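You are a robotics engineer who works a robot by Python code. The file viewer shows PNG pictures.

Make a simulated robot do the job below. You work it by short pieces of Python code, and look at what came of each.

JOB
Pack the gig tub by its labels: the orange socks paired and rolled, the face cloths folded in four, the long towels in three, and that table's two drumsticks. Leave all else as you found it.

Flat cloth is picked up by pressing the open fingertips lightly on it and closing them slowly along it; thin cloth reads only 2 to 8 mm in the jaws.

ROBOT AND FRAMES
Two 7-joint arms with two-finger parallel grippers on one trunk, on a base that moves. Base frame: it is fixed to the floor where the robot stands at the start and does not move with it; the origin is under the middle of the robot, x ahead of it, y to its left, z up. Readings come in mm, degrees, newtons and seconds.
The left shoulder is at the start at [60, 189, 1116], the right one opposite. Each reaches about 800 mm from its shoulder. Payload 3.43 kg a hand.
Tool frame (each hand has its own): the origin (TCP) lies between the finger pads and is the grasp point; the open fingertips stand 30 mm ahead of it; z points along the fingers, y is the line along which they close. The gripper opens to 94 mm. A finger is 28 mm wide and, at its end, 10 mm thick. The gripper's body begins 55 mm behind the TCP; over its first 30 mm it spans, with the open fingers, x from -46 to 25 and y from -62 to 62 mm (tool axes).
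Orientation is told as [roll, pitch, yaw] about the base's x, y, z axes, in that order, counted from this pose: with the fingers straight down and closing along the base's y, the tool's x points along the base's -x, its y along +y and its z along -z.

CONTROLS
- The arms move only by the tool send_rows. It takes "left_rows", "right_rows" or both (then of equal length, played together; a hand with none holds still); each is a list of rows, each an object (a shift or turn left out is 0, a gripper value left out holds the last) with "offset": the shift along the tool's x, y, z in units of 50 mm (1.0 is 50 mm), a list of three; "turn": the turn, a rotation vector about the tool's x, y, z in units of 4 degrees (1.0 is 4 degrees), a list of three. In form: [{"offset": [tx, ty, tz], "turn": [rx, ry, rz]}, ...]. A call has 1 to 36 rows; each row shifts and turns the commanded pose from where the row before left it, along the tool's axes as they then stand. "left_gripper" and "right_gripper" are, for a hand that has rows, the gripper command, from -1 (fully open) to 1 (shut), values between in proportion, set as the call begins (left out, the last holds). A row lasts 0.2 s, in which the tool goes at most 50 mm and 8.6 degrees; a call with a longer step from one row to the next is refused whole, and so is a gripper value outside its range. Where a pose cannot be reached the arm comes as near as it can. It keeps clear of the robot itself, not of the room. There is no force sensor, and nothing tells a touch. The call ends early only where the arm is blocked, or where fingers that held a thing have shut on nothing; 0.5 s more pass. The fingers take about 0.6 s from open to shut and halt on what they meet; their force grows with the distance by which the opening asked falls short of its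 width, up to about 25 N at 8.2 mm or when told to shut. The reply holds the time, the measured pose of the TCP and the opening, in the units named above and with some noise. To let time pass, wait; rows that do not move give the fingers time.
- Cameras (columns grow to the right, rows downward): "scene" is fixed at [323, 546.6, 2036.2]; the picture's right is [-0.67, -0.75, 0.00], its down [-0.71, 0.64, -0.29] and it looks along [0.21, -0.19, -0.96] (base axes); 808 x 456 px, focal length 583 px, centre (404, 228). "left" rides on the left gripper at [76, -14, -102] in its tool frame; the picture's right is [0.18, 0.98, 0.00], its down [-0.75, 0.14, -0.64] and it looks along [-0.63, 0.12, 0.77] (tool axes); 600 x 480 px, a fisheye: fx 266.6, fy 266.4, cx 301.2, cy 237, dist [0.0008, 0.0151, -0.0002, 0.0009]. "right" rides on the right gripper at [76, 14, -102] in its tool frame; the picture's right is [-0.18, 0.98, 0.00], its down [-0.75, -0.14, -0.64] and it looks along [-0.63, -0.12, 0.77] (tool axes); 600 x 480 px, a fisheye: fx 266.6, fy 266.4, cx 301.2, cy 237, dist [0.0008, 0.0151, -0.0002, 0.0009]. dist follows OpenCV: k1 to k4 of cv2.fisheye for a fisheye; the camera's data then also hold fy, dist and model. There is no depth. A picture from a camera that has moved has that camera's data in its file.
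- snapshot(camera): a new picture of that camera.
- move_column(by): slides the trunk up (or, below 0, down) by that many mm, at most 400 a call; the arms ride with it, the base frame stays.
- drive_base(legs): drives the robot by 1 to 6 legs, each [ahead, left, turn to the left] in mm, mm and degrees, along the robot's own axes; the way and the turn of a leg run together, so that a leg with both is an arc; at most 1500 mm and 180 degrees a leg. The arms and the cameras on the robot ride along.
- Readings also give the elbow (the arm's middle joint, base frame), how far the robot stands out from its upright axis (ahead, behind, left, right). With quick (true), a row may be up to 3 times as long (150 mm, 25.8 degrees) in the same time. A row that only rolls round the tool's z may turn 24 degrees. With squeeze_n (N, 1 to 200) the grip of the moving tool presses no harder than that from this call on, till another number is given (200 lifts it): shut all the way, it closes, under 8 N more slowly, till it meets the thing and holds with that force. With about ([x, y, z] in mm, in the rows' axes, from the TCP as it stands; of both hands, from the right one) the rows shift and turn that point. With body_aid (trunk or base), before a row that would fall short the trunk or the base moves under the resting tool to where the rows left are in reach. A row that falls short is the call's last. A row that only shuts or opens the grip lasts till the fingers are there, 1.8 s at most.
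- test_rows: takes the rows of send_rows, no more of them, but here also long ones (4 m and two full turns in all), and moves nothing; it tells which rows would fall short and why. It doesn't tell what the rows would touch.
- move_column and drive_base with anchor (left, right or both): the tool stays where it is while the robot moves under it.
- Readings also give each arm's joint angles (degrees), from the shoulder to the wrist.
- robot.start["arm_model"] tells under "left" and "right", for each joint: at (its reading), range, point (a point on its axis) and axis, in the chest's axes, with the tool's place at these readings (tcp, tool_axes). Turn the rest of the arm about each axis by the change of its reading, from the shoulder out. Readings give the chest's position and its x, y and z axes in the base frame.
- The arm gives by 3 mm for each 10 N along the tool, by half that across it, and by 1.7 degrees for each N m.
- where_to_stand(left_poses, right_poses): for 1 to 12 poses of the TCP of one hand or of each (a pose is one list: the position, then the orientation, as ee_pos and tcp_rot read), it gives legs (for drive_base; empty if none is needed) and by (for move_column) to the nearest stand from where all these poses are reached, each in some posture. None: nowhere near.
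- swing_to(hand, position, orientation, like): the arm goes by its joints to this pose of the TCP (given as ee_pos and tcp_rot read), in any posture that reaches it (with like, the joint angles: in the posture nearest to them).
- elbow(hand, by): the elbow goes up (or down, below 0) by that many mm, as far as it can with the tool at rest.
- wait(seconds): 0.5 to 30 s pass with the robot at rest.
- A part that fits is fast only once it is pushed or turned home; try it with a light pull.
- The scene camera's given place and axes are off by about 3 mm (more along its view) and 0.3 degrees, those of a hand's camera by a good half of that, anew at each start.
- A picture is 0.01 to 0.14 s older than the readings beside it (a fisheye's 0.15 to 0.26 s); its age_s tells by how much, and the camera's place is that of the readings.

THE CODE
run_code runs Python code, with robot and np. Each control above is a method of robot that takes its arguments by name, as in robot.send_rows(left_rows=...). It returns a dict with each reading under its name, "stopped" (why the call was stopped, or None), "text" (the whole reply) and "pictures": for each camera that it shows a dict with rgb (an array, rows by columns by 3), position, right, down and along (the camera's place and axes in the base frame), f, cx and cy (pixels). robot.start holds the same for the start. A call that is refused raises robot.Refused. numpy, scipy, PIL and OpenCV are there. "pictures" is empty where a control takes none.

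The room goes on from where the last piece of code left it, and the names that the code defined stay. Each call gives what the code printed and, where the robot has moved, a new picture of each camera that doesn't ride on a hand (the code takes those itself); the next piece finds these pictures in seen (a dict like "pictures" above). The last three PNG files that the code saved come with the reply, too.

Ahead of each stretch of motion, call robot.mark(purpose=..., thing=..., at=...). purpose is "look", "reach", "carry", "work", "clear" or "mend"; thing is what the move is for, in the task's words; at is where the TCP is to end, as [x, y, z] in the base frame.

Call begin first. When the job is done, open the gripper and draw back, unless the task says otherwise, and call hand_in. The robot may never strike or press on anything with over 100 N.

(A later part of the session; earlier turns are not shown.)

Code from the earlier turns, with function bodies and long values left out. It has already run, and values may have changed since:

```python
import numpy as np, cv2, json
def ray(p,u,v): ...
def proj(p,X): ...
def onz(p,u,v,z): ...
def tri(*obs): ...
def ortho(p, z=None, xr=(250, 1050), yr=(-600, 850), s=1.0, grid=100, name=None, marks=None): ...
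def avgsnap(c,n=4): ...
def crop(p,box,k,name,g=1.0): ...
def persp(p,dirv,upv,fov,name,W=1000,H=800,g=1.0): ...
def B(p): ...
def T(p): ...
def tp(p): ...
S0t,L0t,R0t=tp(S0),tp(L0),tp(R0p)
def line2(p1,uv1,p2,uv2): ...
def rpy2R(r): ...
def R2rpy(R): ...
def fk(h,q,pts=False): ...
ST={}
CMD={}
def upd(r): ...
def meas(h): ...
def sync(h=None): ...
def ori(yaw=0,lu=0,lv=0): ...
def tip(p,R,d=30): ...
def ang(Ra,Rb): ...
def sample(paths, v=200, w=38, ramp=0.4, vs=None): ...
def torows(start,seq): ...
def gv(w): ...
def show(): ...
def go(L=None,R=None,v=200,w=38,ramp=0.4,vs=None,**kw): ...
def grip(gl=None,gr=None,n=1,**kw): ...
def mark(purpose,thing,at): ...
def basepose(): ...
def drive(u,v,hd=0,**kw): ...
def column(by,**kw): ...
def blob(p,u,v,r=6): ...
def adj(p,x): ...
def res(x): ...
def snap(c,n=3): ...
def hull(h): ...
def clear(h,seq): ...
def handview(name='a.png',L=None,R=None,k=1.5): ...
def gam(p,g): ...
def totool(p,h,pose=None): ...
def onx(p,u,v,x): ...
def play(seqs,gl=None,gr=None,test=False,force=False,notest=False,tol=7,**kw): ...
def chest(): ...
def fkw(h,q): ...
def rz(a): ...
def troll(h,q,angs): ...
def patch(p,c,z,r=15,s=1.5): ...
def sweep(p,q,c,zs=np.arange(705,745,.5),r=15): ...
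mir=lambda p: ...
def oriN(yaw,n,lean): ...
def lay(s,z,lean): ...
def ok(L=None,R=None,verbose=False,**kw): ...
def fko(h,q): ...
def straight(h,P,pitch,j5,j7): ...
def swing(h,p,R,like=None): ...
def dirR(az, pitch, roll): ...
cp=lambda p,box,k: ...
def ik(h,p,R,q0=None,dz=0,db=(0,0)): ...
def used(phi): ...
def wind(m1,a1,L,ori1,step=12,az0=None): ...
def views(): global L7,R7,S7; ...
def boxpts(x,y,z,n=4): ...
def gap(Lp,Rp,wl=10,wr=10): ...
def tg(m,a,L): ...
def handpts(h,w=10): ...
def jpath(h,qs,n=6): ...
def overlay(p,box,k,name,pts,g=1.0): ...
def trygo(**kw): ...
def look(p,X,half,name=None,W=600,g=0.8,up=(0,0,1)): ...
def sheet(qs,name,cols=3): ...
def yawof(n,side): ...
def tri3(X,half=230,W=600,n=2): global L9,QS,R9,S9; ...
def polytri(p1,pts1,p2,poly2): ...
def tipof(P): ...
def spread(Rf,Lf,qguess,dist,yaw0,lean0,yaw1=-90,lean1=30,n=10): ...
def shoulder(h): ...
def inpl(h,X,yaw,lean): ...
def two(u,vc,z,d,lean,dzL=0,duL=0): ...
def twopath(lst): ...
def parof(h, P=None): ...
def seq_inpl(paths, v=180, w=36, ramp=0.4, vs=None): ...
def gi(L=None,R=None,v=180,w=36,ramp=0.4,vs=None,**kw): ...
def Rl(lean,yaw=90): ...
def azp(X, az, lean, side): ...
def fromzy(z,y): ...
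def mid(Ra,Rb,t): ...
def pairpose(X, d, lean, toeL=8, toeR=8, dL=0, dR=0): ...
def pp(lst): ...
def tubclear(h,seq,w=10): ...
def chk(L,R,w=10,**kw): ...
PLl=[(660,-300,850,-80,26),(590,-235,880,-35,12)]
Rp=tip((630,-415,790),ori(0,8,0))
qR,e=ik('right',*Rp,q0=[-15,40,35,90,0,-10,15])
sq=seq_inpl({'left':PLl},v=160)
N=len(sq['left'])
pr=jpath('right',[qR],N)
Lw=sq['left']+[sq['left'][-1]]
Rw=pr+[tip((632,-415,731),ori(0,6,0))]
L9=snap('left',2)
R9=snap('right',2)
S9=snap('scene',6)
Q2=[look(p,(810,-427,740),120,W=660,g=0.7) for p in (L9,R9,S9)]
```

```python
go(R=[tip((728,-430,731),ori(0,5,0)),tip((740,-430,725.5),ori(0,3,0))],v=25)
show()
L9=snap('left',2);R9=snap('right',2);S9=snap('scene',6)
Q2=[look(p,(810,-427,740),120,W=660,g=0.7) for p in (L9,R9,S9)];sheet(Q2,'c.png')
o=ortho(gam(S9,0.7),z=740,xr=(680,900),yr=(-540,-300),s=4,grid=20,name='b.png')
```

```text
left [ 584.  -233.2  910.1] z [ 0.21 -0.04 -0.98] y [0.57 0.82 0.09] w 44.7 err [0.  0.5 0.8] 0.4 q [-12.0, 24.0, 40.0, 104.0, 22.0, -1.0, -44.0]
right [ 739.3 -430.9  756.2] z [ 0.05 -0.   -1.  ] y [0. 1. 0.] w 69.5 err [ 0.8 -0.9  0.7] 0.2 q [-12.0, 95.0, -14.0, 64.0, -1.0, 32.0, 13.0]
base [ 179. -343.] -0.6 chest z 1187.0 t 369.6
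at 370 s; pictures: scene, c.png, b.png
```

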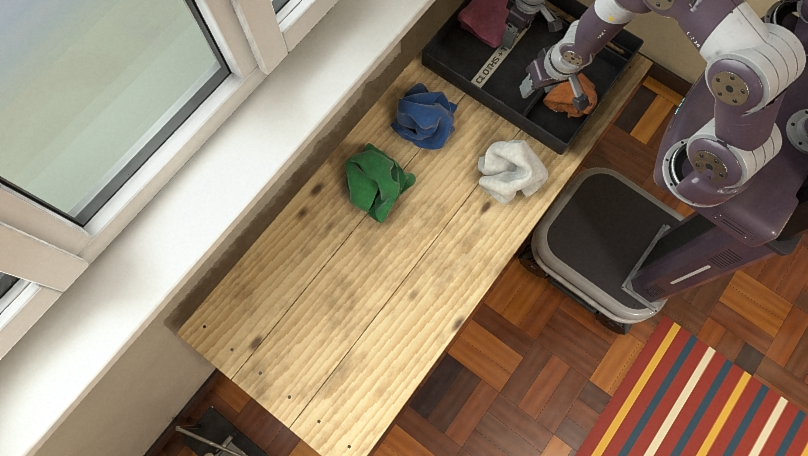

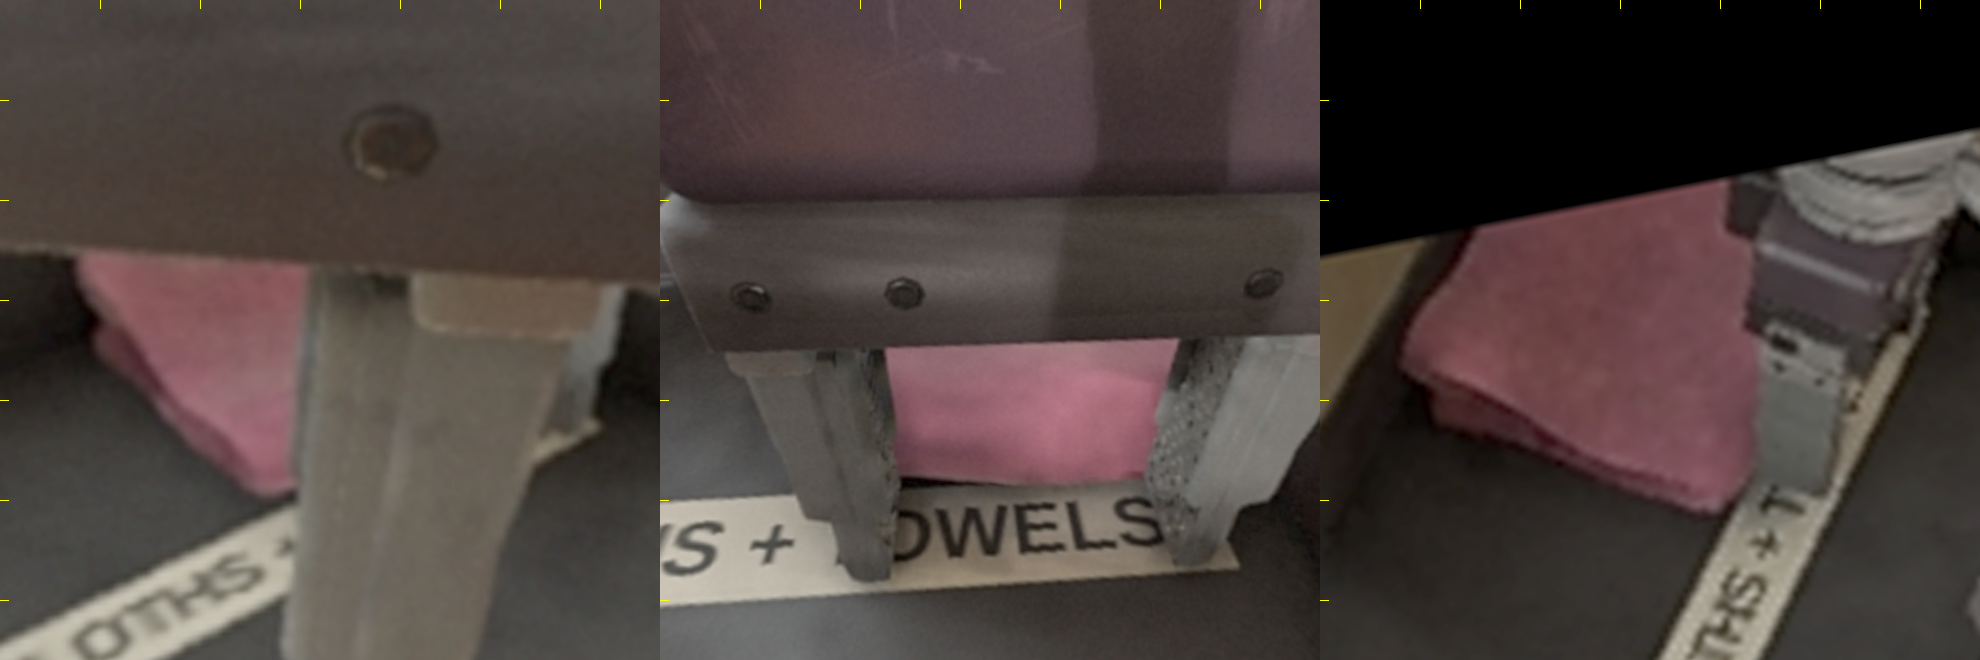

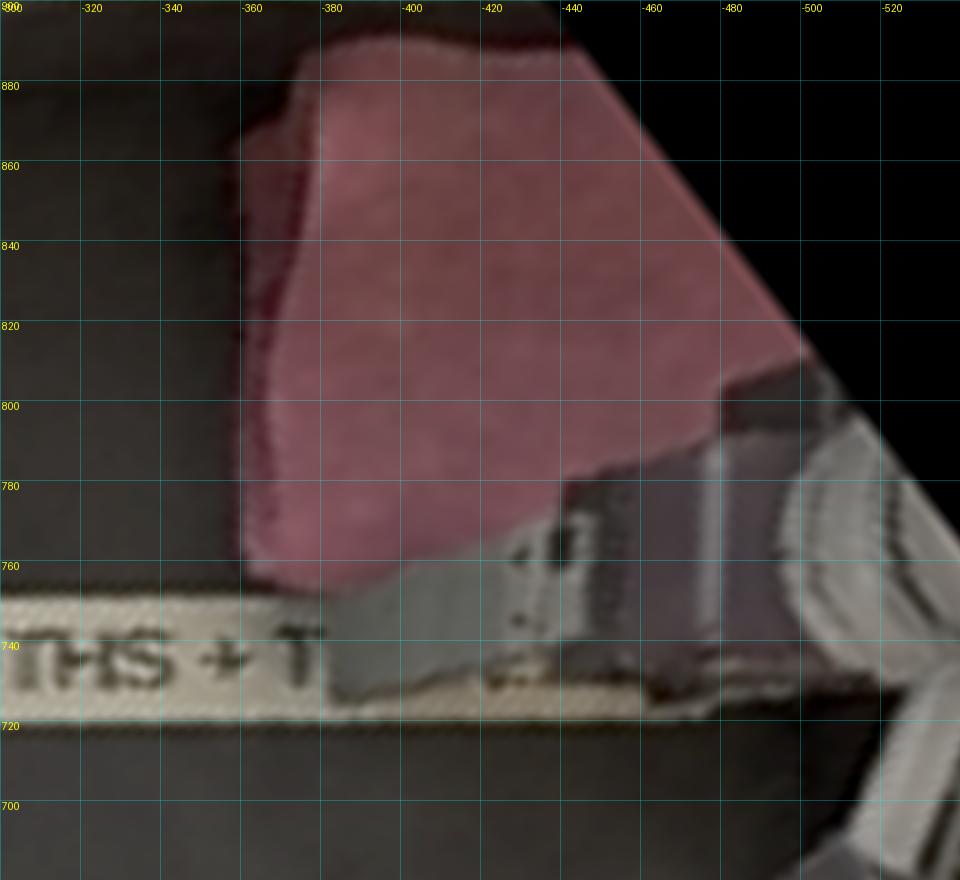

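```python
print(parof('left'),parof('right'))
PLl=[(585,-228,880,-38,11),(540,-160,872,-65,6),(505,-110,850,-90,0)]
PRr=[(728,-430,738,0,4),(705,-432,800,0,8),(690,-440,860,0,14)]
gi(L=PLl,R=PRr,vs=[70,160,160],test=True)
mark('reach','face cloths',(505,-110,880))
gi(L=PLl,R=PRr,vs=[70,160,160])
show()
L9=snap('left',2);R9=snap('right',2);S9=snap('scene',3);handview('a.png',L9,R9)
Q2=[look(p,(520,-110,760),110,W=660,g=1.3) for p in (L9,R0t,L0t)];sheet(Q2,'c.png')
```

```text
[ 590.         -235.          880.          -35.00116599   11.99999494] [ 7.40000000e+02 -4.30000000e+02  7.25500000e+02  1.56882520e-02
  2.94179154e+00]
gap 142
left rows 11 clear sill,table (209, 213)
right rows 11 clear sill,table (96, 89)
every row is in reach
left [ 505.6 -109.8  880. ] z [ 0.  0. -1.] y [ 1. -0.  0.] w 44.7 err [0.6 0.2 0. ] 0.0 q [10.0, 28.0, 36.0, 115.0, -14.0, 0.0, -85.0]
right [ 683.7 -442.   888.6] z [ 0.24  0.05 -0.97] y [-0.    1.    0.05] w 69.7 err [ 0.8 -0.6 -0.5] 0.2 q [-12.0, 60.0, -8.0, 108.0, -2.0, 6.0, 13.0]
base [ 179. -343.] -0.6 chest z 1179.4 t 372.9
at 373 s; pictures: scene, a.png, c.png
```

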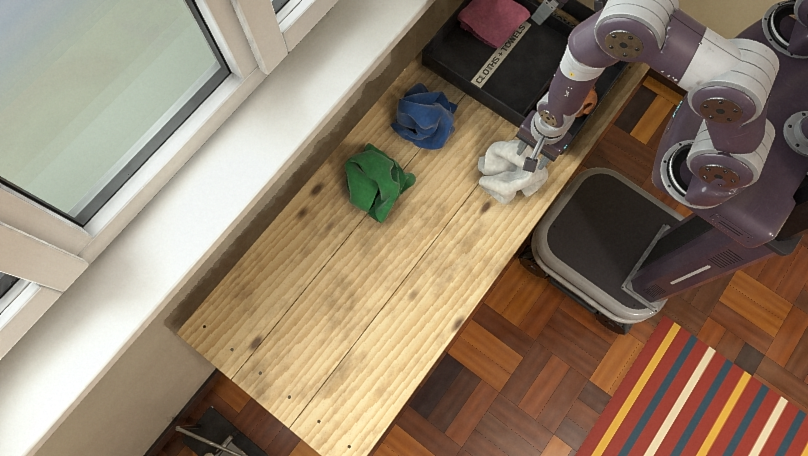

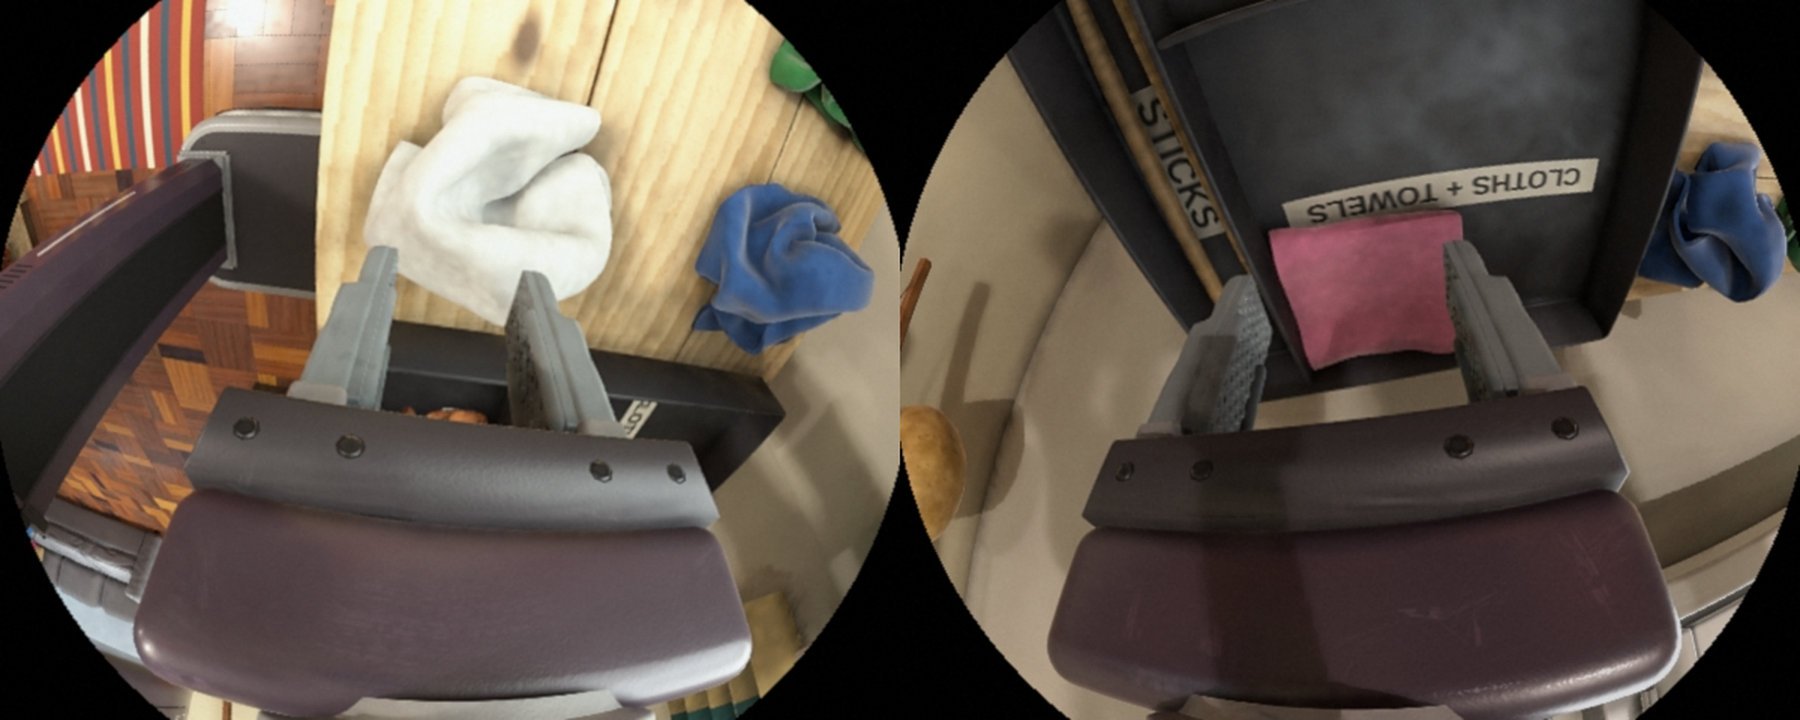

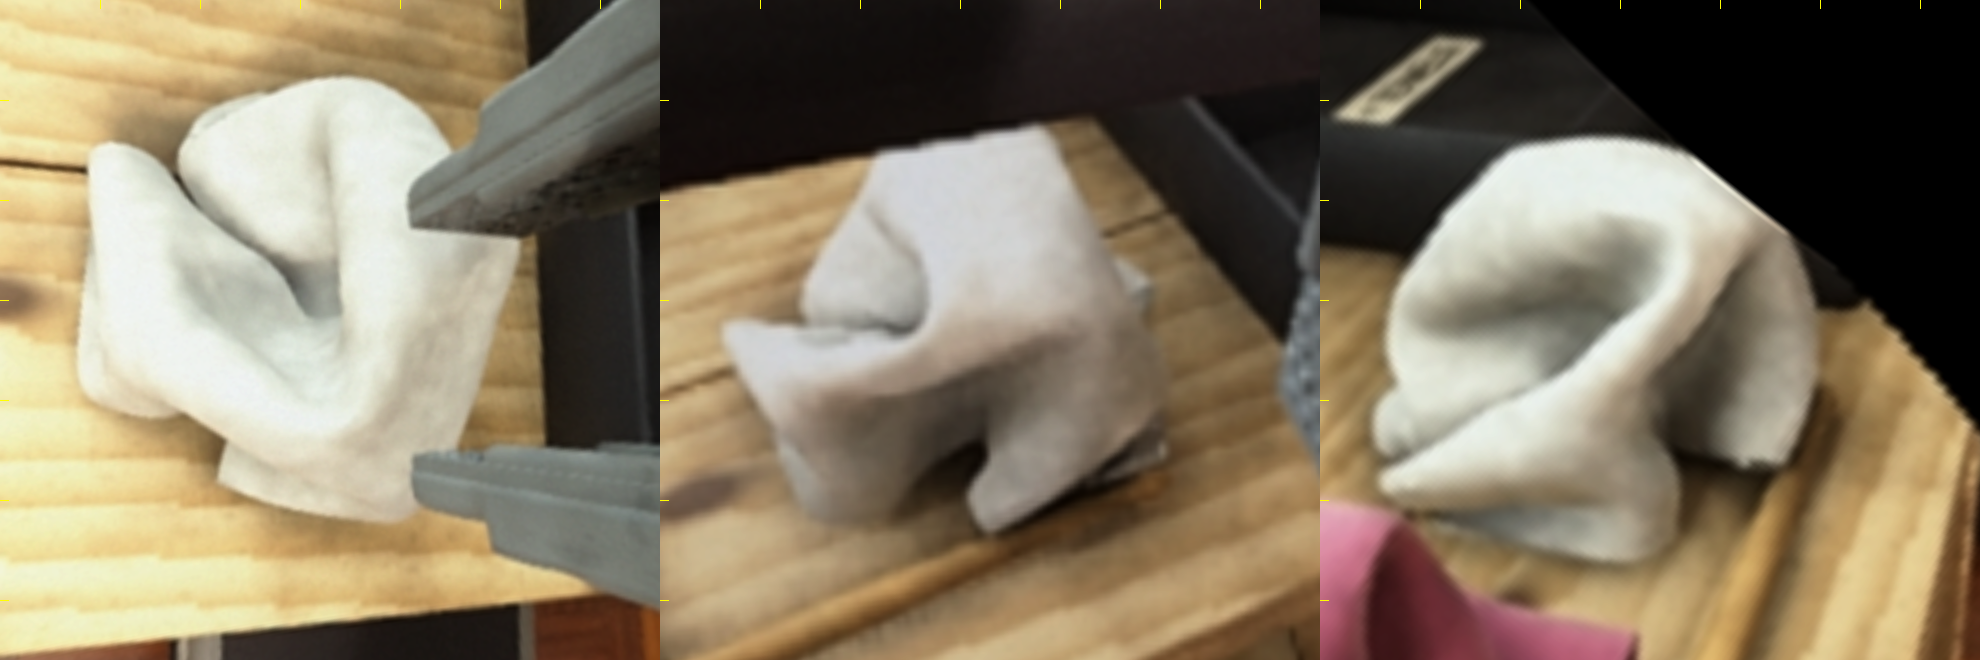

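```python
print(tri((Q2[0],320,440),(Q2[2],378,255)))
print(tri((Q2[0],320,440),(Q2[1],300,325)))
print(tri((Q2[0],230,400),(Q2[2],305,350)),tri((Q2[0],230,400),(Q2[1],215,365)))
print(tri((Q2[0],100,150),(Q2[2],62,485),(Q2[1],65,322)))
print(tri((Q2[0],220,482),(Q2[2],465,462)))
```

```text
(array([491.7, -90.5, 801.6]), [6.8, 6.8])
(array([485.9, -86.7, 812.3]), [2.7, 2.7])
(array([505.6, -70.2, 776.5]), [9.9, 9.9]) (array([496.2, -65.6, 794.9]), [4.3, 4.3])
(array([583.8, -34.8, 734.3]), [1.4, 0.8, 0.9])
(array([467.7, -78.7, 736.8]), [1.5, 1.5])
at 373 s; pictures: none, as the robot has not moved
```

```python
mark('reach','face cloths',(493,-90,809))
gi(L=[(493,-90,825,-100,0),(493,-90,778,-100,0)],v=110)
grip(gl=0,squeeze_n=25);show()
if ST['left_grip_width']>2.5:
    mark('work','face cloths',(640,-40,1100))
    gi(L=[(500,-90,860,-100,3),(560,-75,980,-80,15),(650,-50,1075,-45,28)],v=170,test=True)
    gi(L=[(500,-90,860,-100,3),(560,-75,980,-80,15),(650,-50,1075,-45,28)],v=170)
    upd(robot.wait(seconds=1.0));show()
    tri3((655,-50,940),half=200,n=1)
```

```text
left [493.8 -89.9 808.3] z [-0. -0. -1.] y [ 0.98 -0.17 -0.  ] w 4.5 err [0.8 0.1 0.3] 0.2 q [15.0, 27.0, 64.0, 90.0, -21.0, -0.0, -93.0]
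right [ 683.7 -442.   888.7] z [ 0.24  0.05 -0.97] y [-0.    1.    0.05] w 69.7 err [ 0.8 -0.6 -0.4] 0.2 q [-12.0, 60.0, -8.0, 108.0, -2.0, 6.0, 13.0]
base [ 179. -343.] -0.6 chest z 1179.4 t 375.5
left rows 14 clear sill,table (220, 149)
every row is in reach
left [ 636.9  -53.7 1101.8] z [ 0.45  0.12 -0.88] y [0.61 0.68 0.4 ] w 4.4 err [ 0.6 -0.3  0.3] 0.2 q [15.0, 15.0, -0.0, 126.0, -0.0, 11.0, -59.0]
right [ 683.7 -442.   888.6] z [ 0.24  0.05 -0.97] y [-0.    1.    0.05] w 69.7 err [ 0.8 -0.6 -0.5] 0.2 q [-12.0, 59.0, -8.0, 109.0, -2.0, 6.0, 13.0]
base [ 179. -343.] -0.6 chest z 1174.9 t 380.2
at 383 s; pictures: scene, b.png, a.png
```

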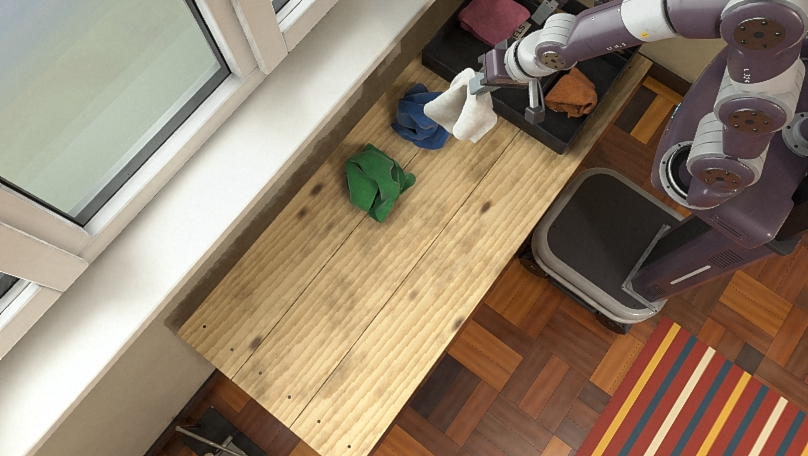

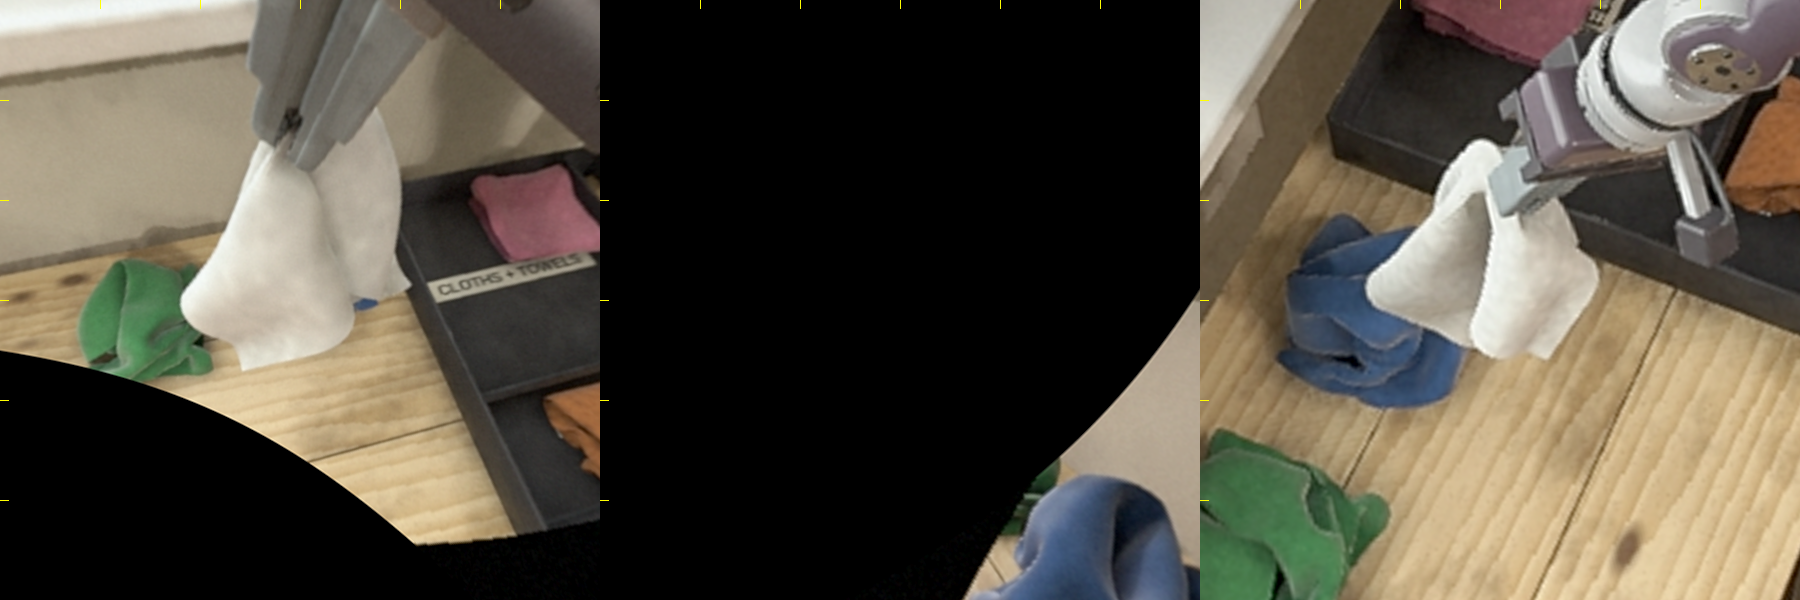

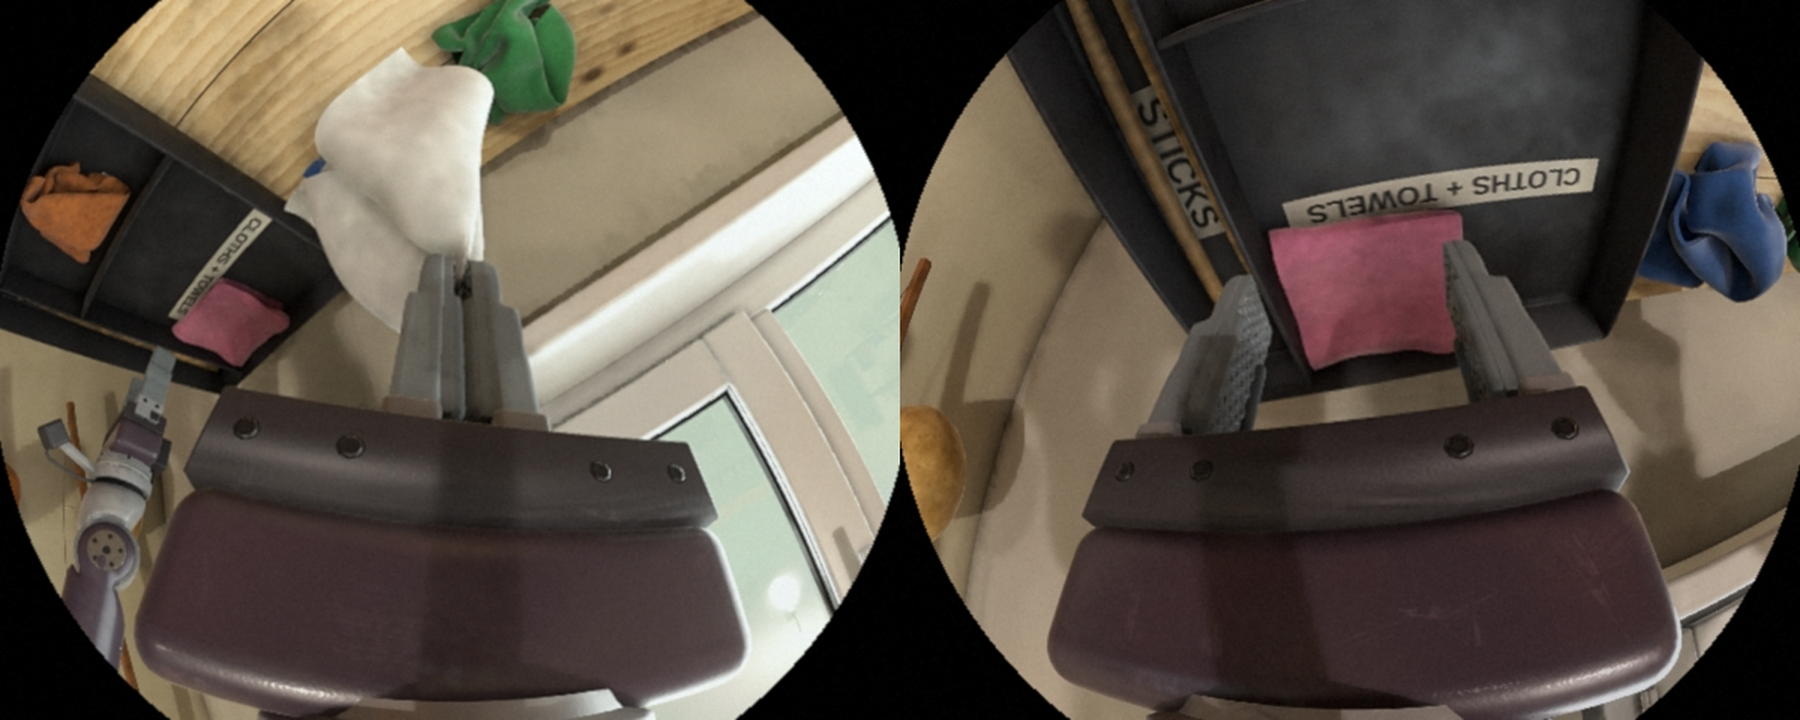

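```python
upd(robot.wait(seconds=1.0))
L9=snap('left',2);S9=snap('scene',3)
Q2=[look(p,(650,-60,940),140,W=800,g=1.4) for p in (L9,S9)];sheet(Q2,'c.png',2)
```

```text
at 384 s; pictures: scene, c.png
```

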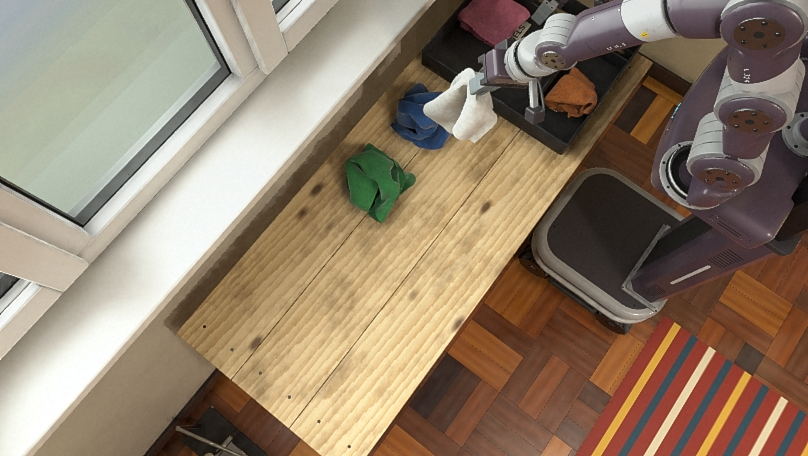

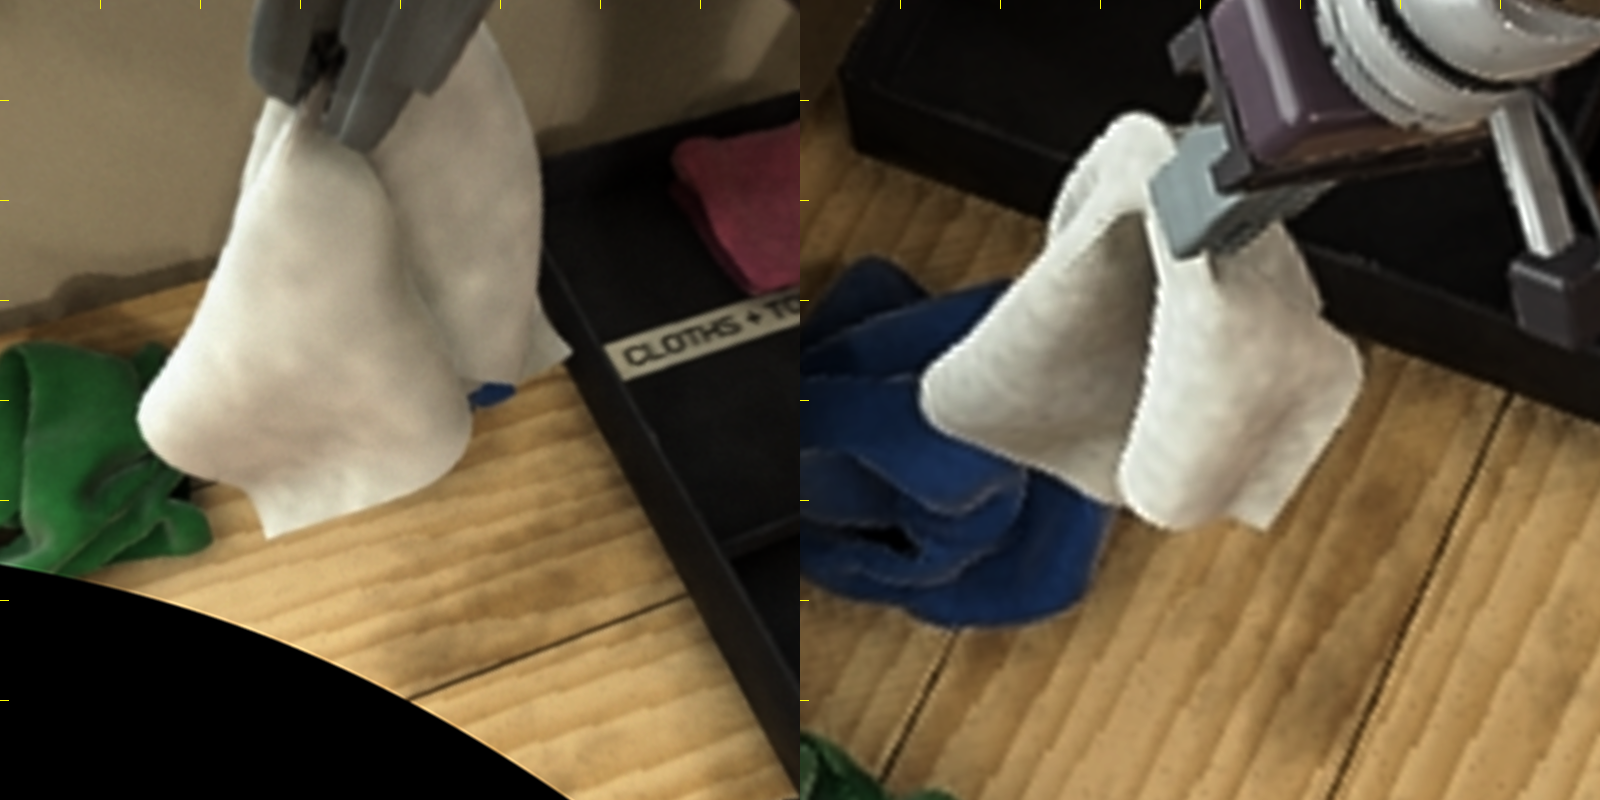

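```python
print('c1',tri((Q2[0],268,537),(Q2[1],470,528)))
print('c2',tri((Q2[0],572,352),(Q2[1],522,305)))
print('lobe',tri((Q2[0],470,425),(Q2[1],562,375)),tri((Q2[0],142,420),(Q2[1],345,510)))
print(tipof(meas('left')))
o,d=ray(Q2[0],572,352)
for s in range(220,340,20): print((o+d*s).round(),proj(Q2[1],o+d*s).round(),np.linalg.norm(o+d*s-tipof(meas('left'))).round())
```

```text
c1 (array([602.1,  -6.6, 978.6]), [0.7, 0.7])
c2 (array([617.4, -91.8, 994.6]), [7.9, 7.9])
lobe (array([ 591.7,  -53.2, 1024.3]), [5.8, 5.8]) (array([636.8,  14.1, 999.6]), [1.1, 1.1])
[ 650.52814597  -50.2363246  1075.28916249]
[ 625. -104.  987.] [518. 258.] 106.0
[ 633. -111.  971.] [503. 256.] 122.0
[ 641. -119.  954.] [489. 255.] 140.0
[ 650. -127.  938.] [475. 253.] 157.0
[ 658. -134.  921.] [461. 252.] 176.0
[ 666. -142.  905.] [448. 250.] 194.0
at 384 s; pictures: none, as the robot has not moved
```

```python
Rr=dirR(30,15,0);Rp=tip((545,-195,965),Rr)
qR,e=ik('right',*Rp,q0=[-45,20,30,120,-30,-70,0]);print(qR,e)
n=8;pr=jpath('right',[qR],n);pr[-1]=Rp
print([tipof(p).round() for p in pr],[gap(CMD['left'],b,5,40) for b in pr]);print(tubclear('right',pr,40))
go(R=pr,v=200,test=True);
```

```text
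[-63.  38.  39. 112.  32. -82.   5.] 0.0
[array([ 691., -387.,  859.]), array([ 684., -339.,  863.]), array([ 671., -298.,  870.]), array([ 654., -265.,  881.]), array([ 632., -239.,  896.]), array([ 608., -219.,  915.]), array([ 580., -205.,  938.]), array([ 545., -195.,  965.])] [262, 224, 195, 177, 174, 169, 167, 164]
{}
right rows 12 clear sill,table (146, 173)
right hand would fall short: row 11, 12 (row 11: the arm would meet the robot's body; short by 19.0 mm and 4.0 degrees; the last pose is in reach with the trunk moved by -100.0 mm; with body_aid the robot looks for a place from which the rows are in reach)
at 384 s; pictures: scene
```

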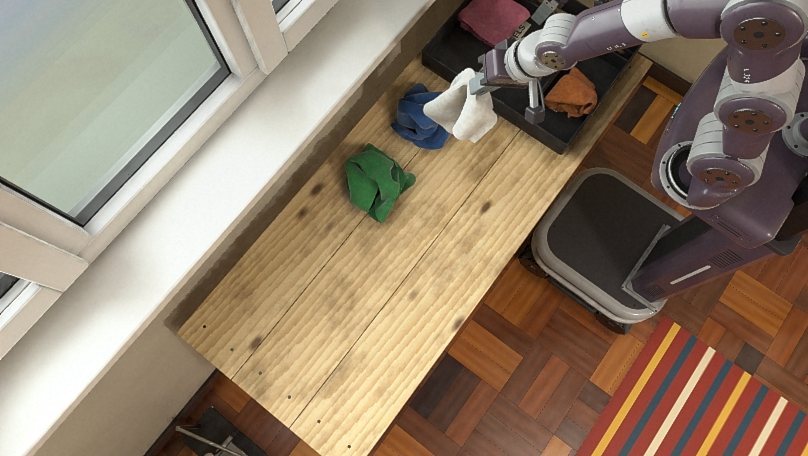

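```python
mark('carry','face cloths',(637,130,1102))
drive(177,-165);show()
Rr=dirR(24,15,0);Rp=tip((615,-170,965),Rr)
qR,e=ik('right',*Rp,q0=[-30,20,30,120,0,-70,0]);print(qR,e)
n=8;pr=jpath('right',[qR],n);pr[-1]=Rp
a0=parof('left');print(a0)
pl=[inpl('left',a0[:3]+(np.array([735,-40,1085])-a0[:3])*t,a0[3],a0[4]+4*t) for t in np.linspace(0,1,n+1)[1:]]
print([tipof(p).round() for p in pr],[gap(a,b,5,40) for a,b in zip(pl,pr)]);print(tubclear('right',pr,40))
go(L=pl,R=pr,v=160,test=True);
```

```text
left [ 634.1  129.5 1101.6] z [ 0.46  0.12 -0.88] y [0.61 0.68 0.4 ] w 4.4 err [0. 0. 0.] 0.0 q [15.0, 15.0, -0.0, 126.0, 1.0, 11.0, -60.0]
right [ 682.1 -259.3  888.9] z [ 0.24  0.05 -0.97] y [-0.01  1.    0.05] w 69.7 err [0. 0. 0.] 0.0 q [-12.0, 59.0, -8.0, 109.0, -2.0, 6.0, 13.0]
base [ 173. -159.] -0.4 chest z 1175.1 t 386.2
[-27.  34.  47. 118.   3. -93.   1.] 0.0
[ 647.78920099  132.92863934 1075.13316268  -44.92850529   28.08770085]
[array([ 694., -240.,  857.]), array([ 694., -224.,  859.]), array([ 691., -209.,  866.]), array([ 684., -197.,  878.]), array([ 673., -187.,  894.]), array([ 658., -180.,  914.]), array([ 639., -175.,  937.]), array([ 615., -170.,  965.])] [274, 246, 223, 208, 203, 194, 184, 169]
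{}
left rows 11 clear sill,table (150, 397)
right rows 11 clear sill,table (147, 169)
every row is in reach
at 387 s; pictures: scene
```

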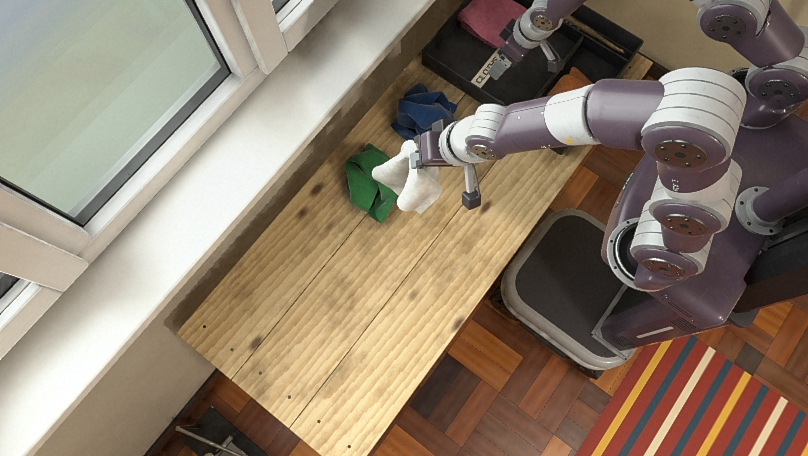

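```python
Rr=dirR(30,15,0);Rp=tip((622,-110,965),Rr)
qR,e=ik('right',*Rp,q0=[-30,20,30,120,0,-70,0]);print(qR,e)
n=8;pr=jpath('right',[qR],n);pr[-1]=Rp
pl=[inpl('left',a0[:3]+(np.array([730,45,1090])-a0[:3])*t,a0[3],a0[4]+4*t) for t in np.linspace(0,1,n+1)[1:]]
mark('reach','face cloths',Rp[0])
go(L=pl,R=pr,v=160,gr=40)
upd(robot.wait(seconds=1.5));show()
L9=snap('left',1);R9=snap('right',1);S9=snap('scene',2);handview('a.png',L9,R9)
Q2=[look(p,(735,20,960),150,W=660,g=1.3) for p in (L9,R9,S9)];sheet(Q2,'c.png')
```

```text
[-34.  36.  42. 114.   3. -87.   1.] 0.0
left [ 714.1   44.2 1115.5] z [ 0.53  0.02 -0.85] y [0.6  0.7  0.39] w 4.4 err [ 0.1 -0.2  0.1] 0.2 q [2.0, 23.0, -4.0, 114.0, -0.0, 15.0, -47.0]
right [ 596.7 -124.4  972.5] z [ 0.84  0.48 -0.26] y [-0.5   0.87 -0.  ] w 39.6 err [-0.2  0.1 -0.3] 0.2 q [-34.0, 49.0, 21.0, 129.0, 3.0, -93.0, 1.0]
base [ 173. -159.] -0.4 chest z 1167.0 t 393.1
at 394 s; pictures: scene, a.png, c.png
```

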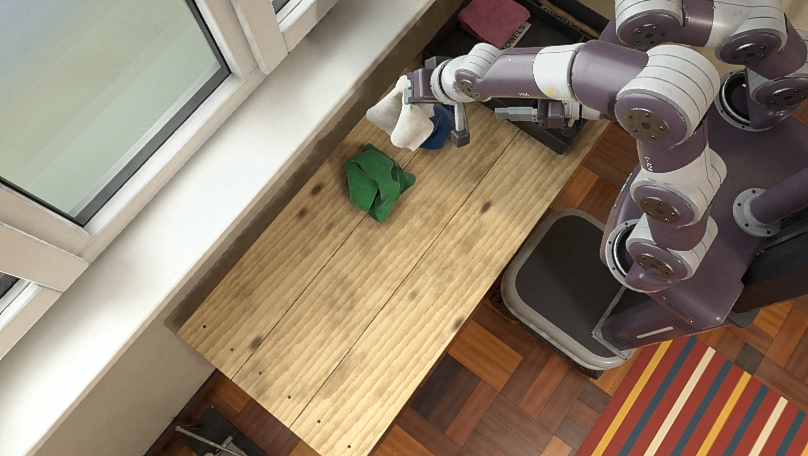

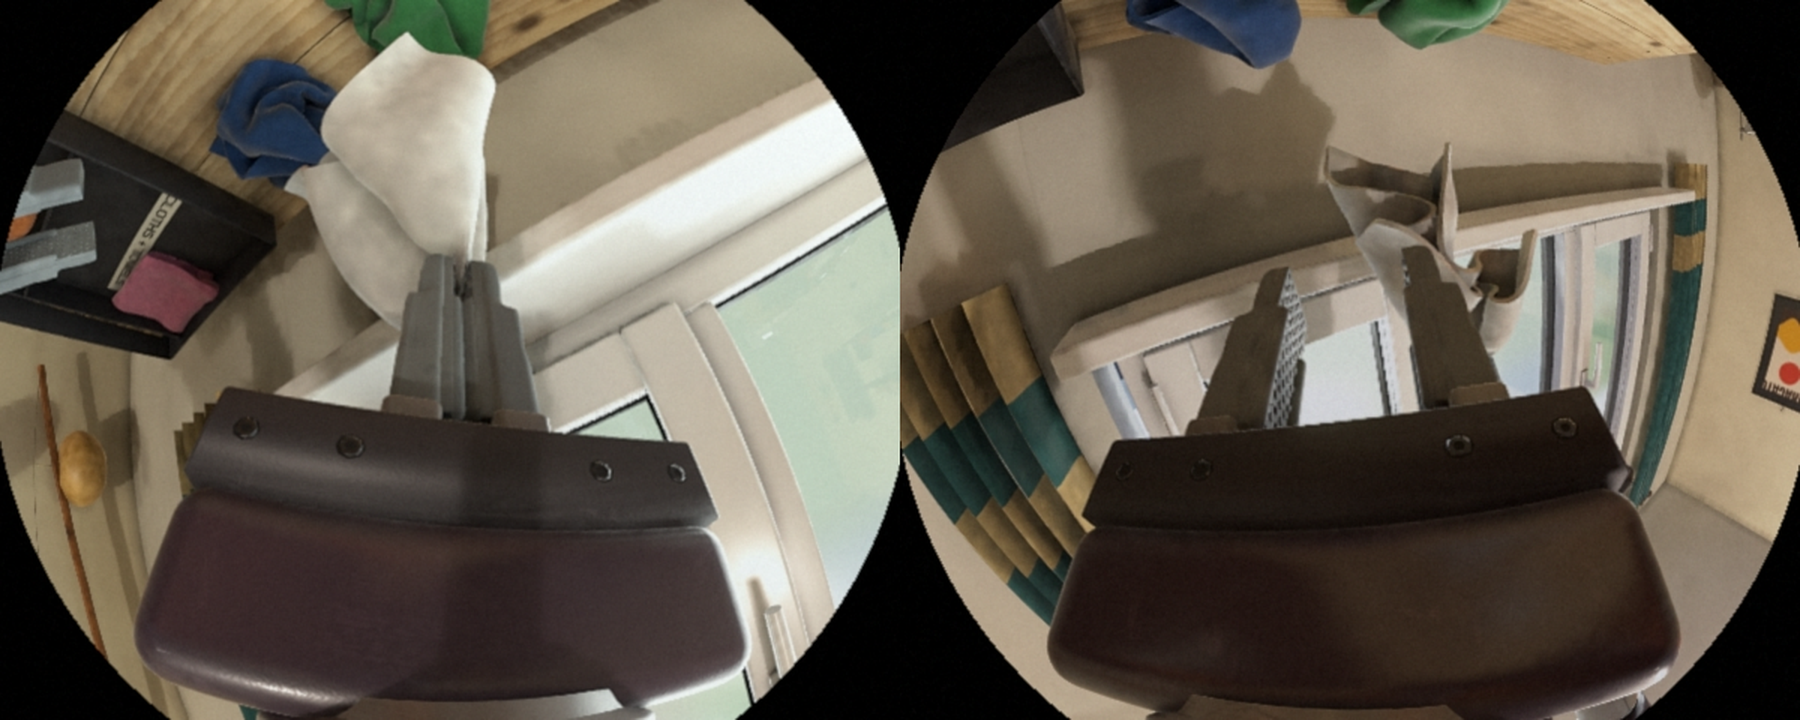

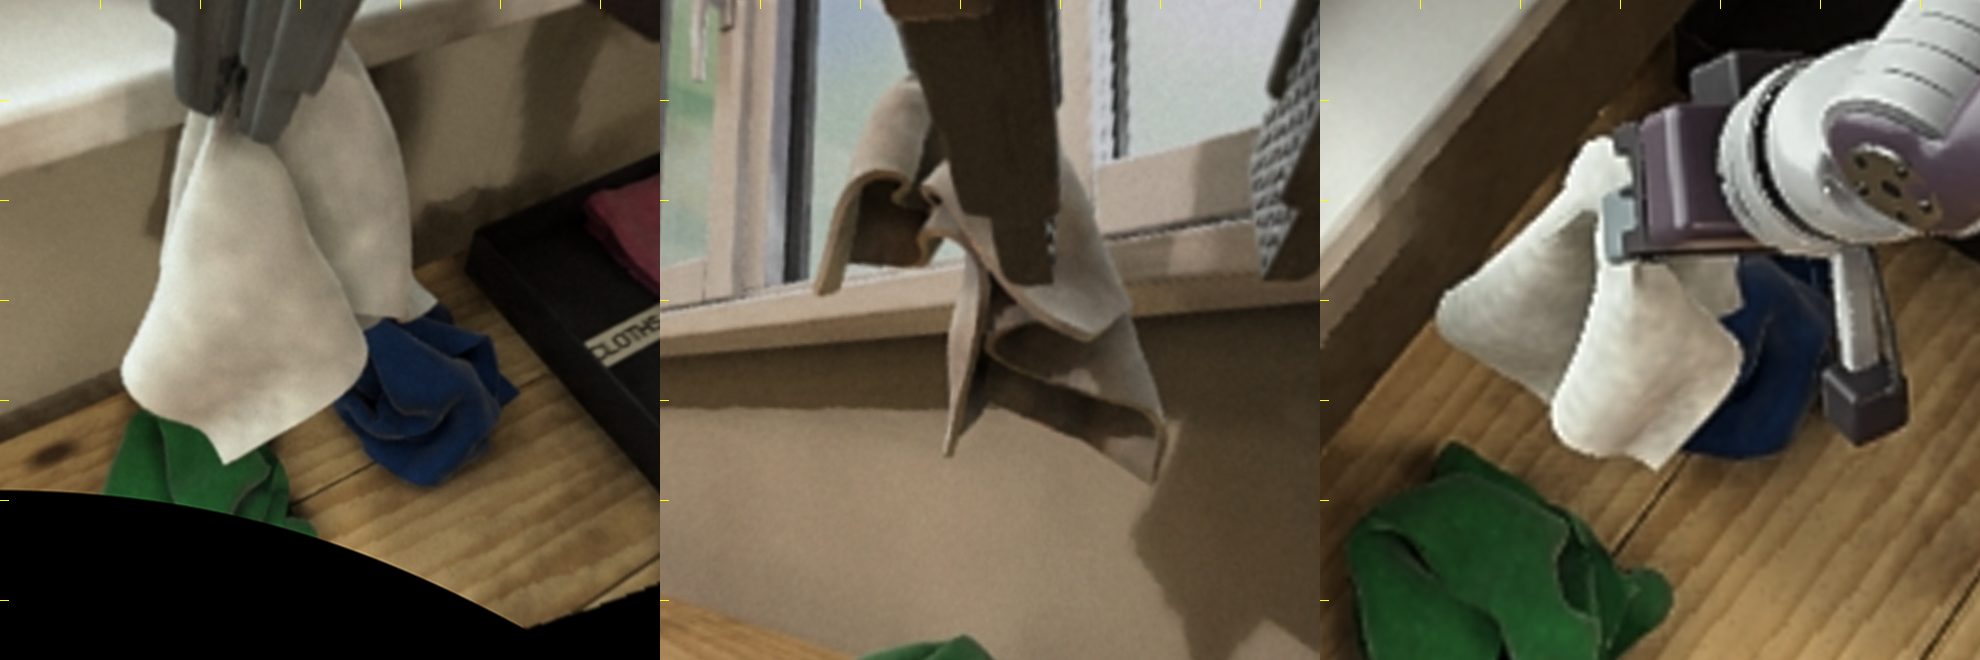

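```python
print('c1',tri((Q2[0],226,463),(Q2[1],160,293),(Q2[2],336,467)))
for a in ((437,302),(410,320)):
    for b in ((428,340),(497,483),(517,422),(287,457),(468,305)):
        print(a,b,tri((Q2[0],*a),(Q2[1],*b)))
for b in ((428,340),(287,457),(497,483)):
    print(b,tri((Q2[2],421,306),(Q2[1],*b)),tri((Q2[2],228,402),(Q2[1],*b)))
upd(robot.wait(seconds=1.0));R9=snap('right',3);L9=snap('left',3)
Q3=[look(p,(735,0,930),90,W=900,g=0.8 if p is R9 else 1.3) for p in (L9,R9)];sheet(Q3,'c.png',2)
```

```text
c1 (array([689.3,  83.5, 978.3]), [1.8, 0.9, 2.1])
(437, 302) (428, 340) (array([729.4, -35. , 952.5]), [1.2, 1.2])
(437, 302) (497, 483) (array([754.2, -57.6, 900. ]), [8.1, 8.1])
(437, 302) (517, 422) (array([751.7, -58.6, 917.8]), [2.6, 2.6])
(437, 302) (287, 457) (array([709.7, -15.5, 929.5]), [37.2, 37.2])
(437, 302) (468, 305) (array([731.9, -42.3, 959.8]), [9.3, 9.3])
(410, 320) (428, 340) (array([732.9, -26.4, 949.2]), [5.8, 5.8])
(410, 320) (497, 483) (array([759.9, -47.6, 893.8]), [0.4, 0.4])
(410, 320) (517, 422) (array([756. , -49.2, 913.1]), [10.9, 10.9])
(410, 320) (287, 457) (array([715. ,  -5.7, 924. ]), [31.3, 31.3])
(410, 320) (468, 305) (array([734.6, -33.9, 957. ]), [16.5, 16.5])
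(428, 340) (array([717.1, -30.5, 946.2]), [10.4, 10.4]) (array([777.8,  33.2, 942.7]), [37.8, 37.8])
(287, 457) (array([701.6, -12.5, 917.6]), [24.1, 24.1]) (array([763.5,  61.2, 903.1]), [7.8, 7.8])
(497, 483) (array([730.6, -52.9, 893. ]), [8.7, 8.7]) (array([799.6,   7.3, 871.8]), [37.3, 37.3])
at 395 s; pictures: scene, c.png
```

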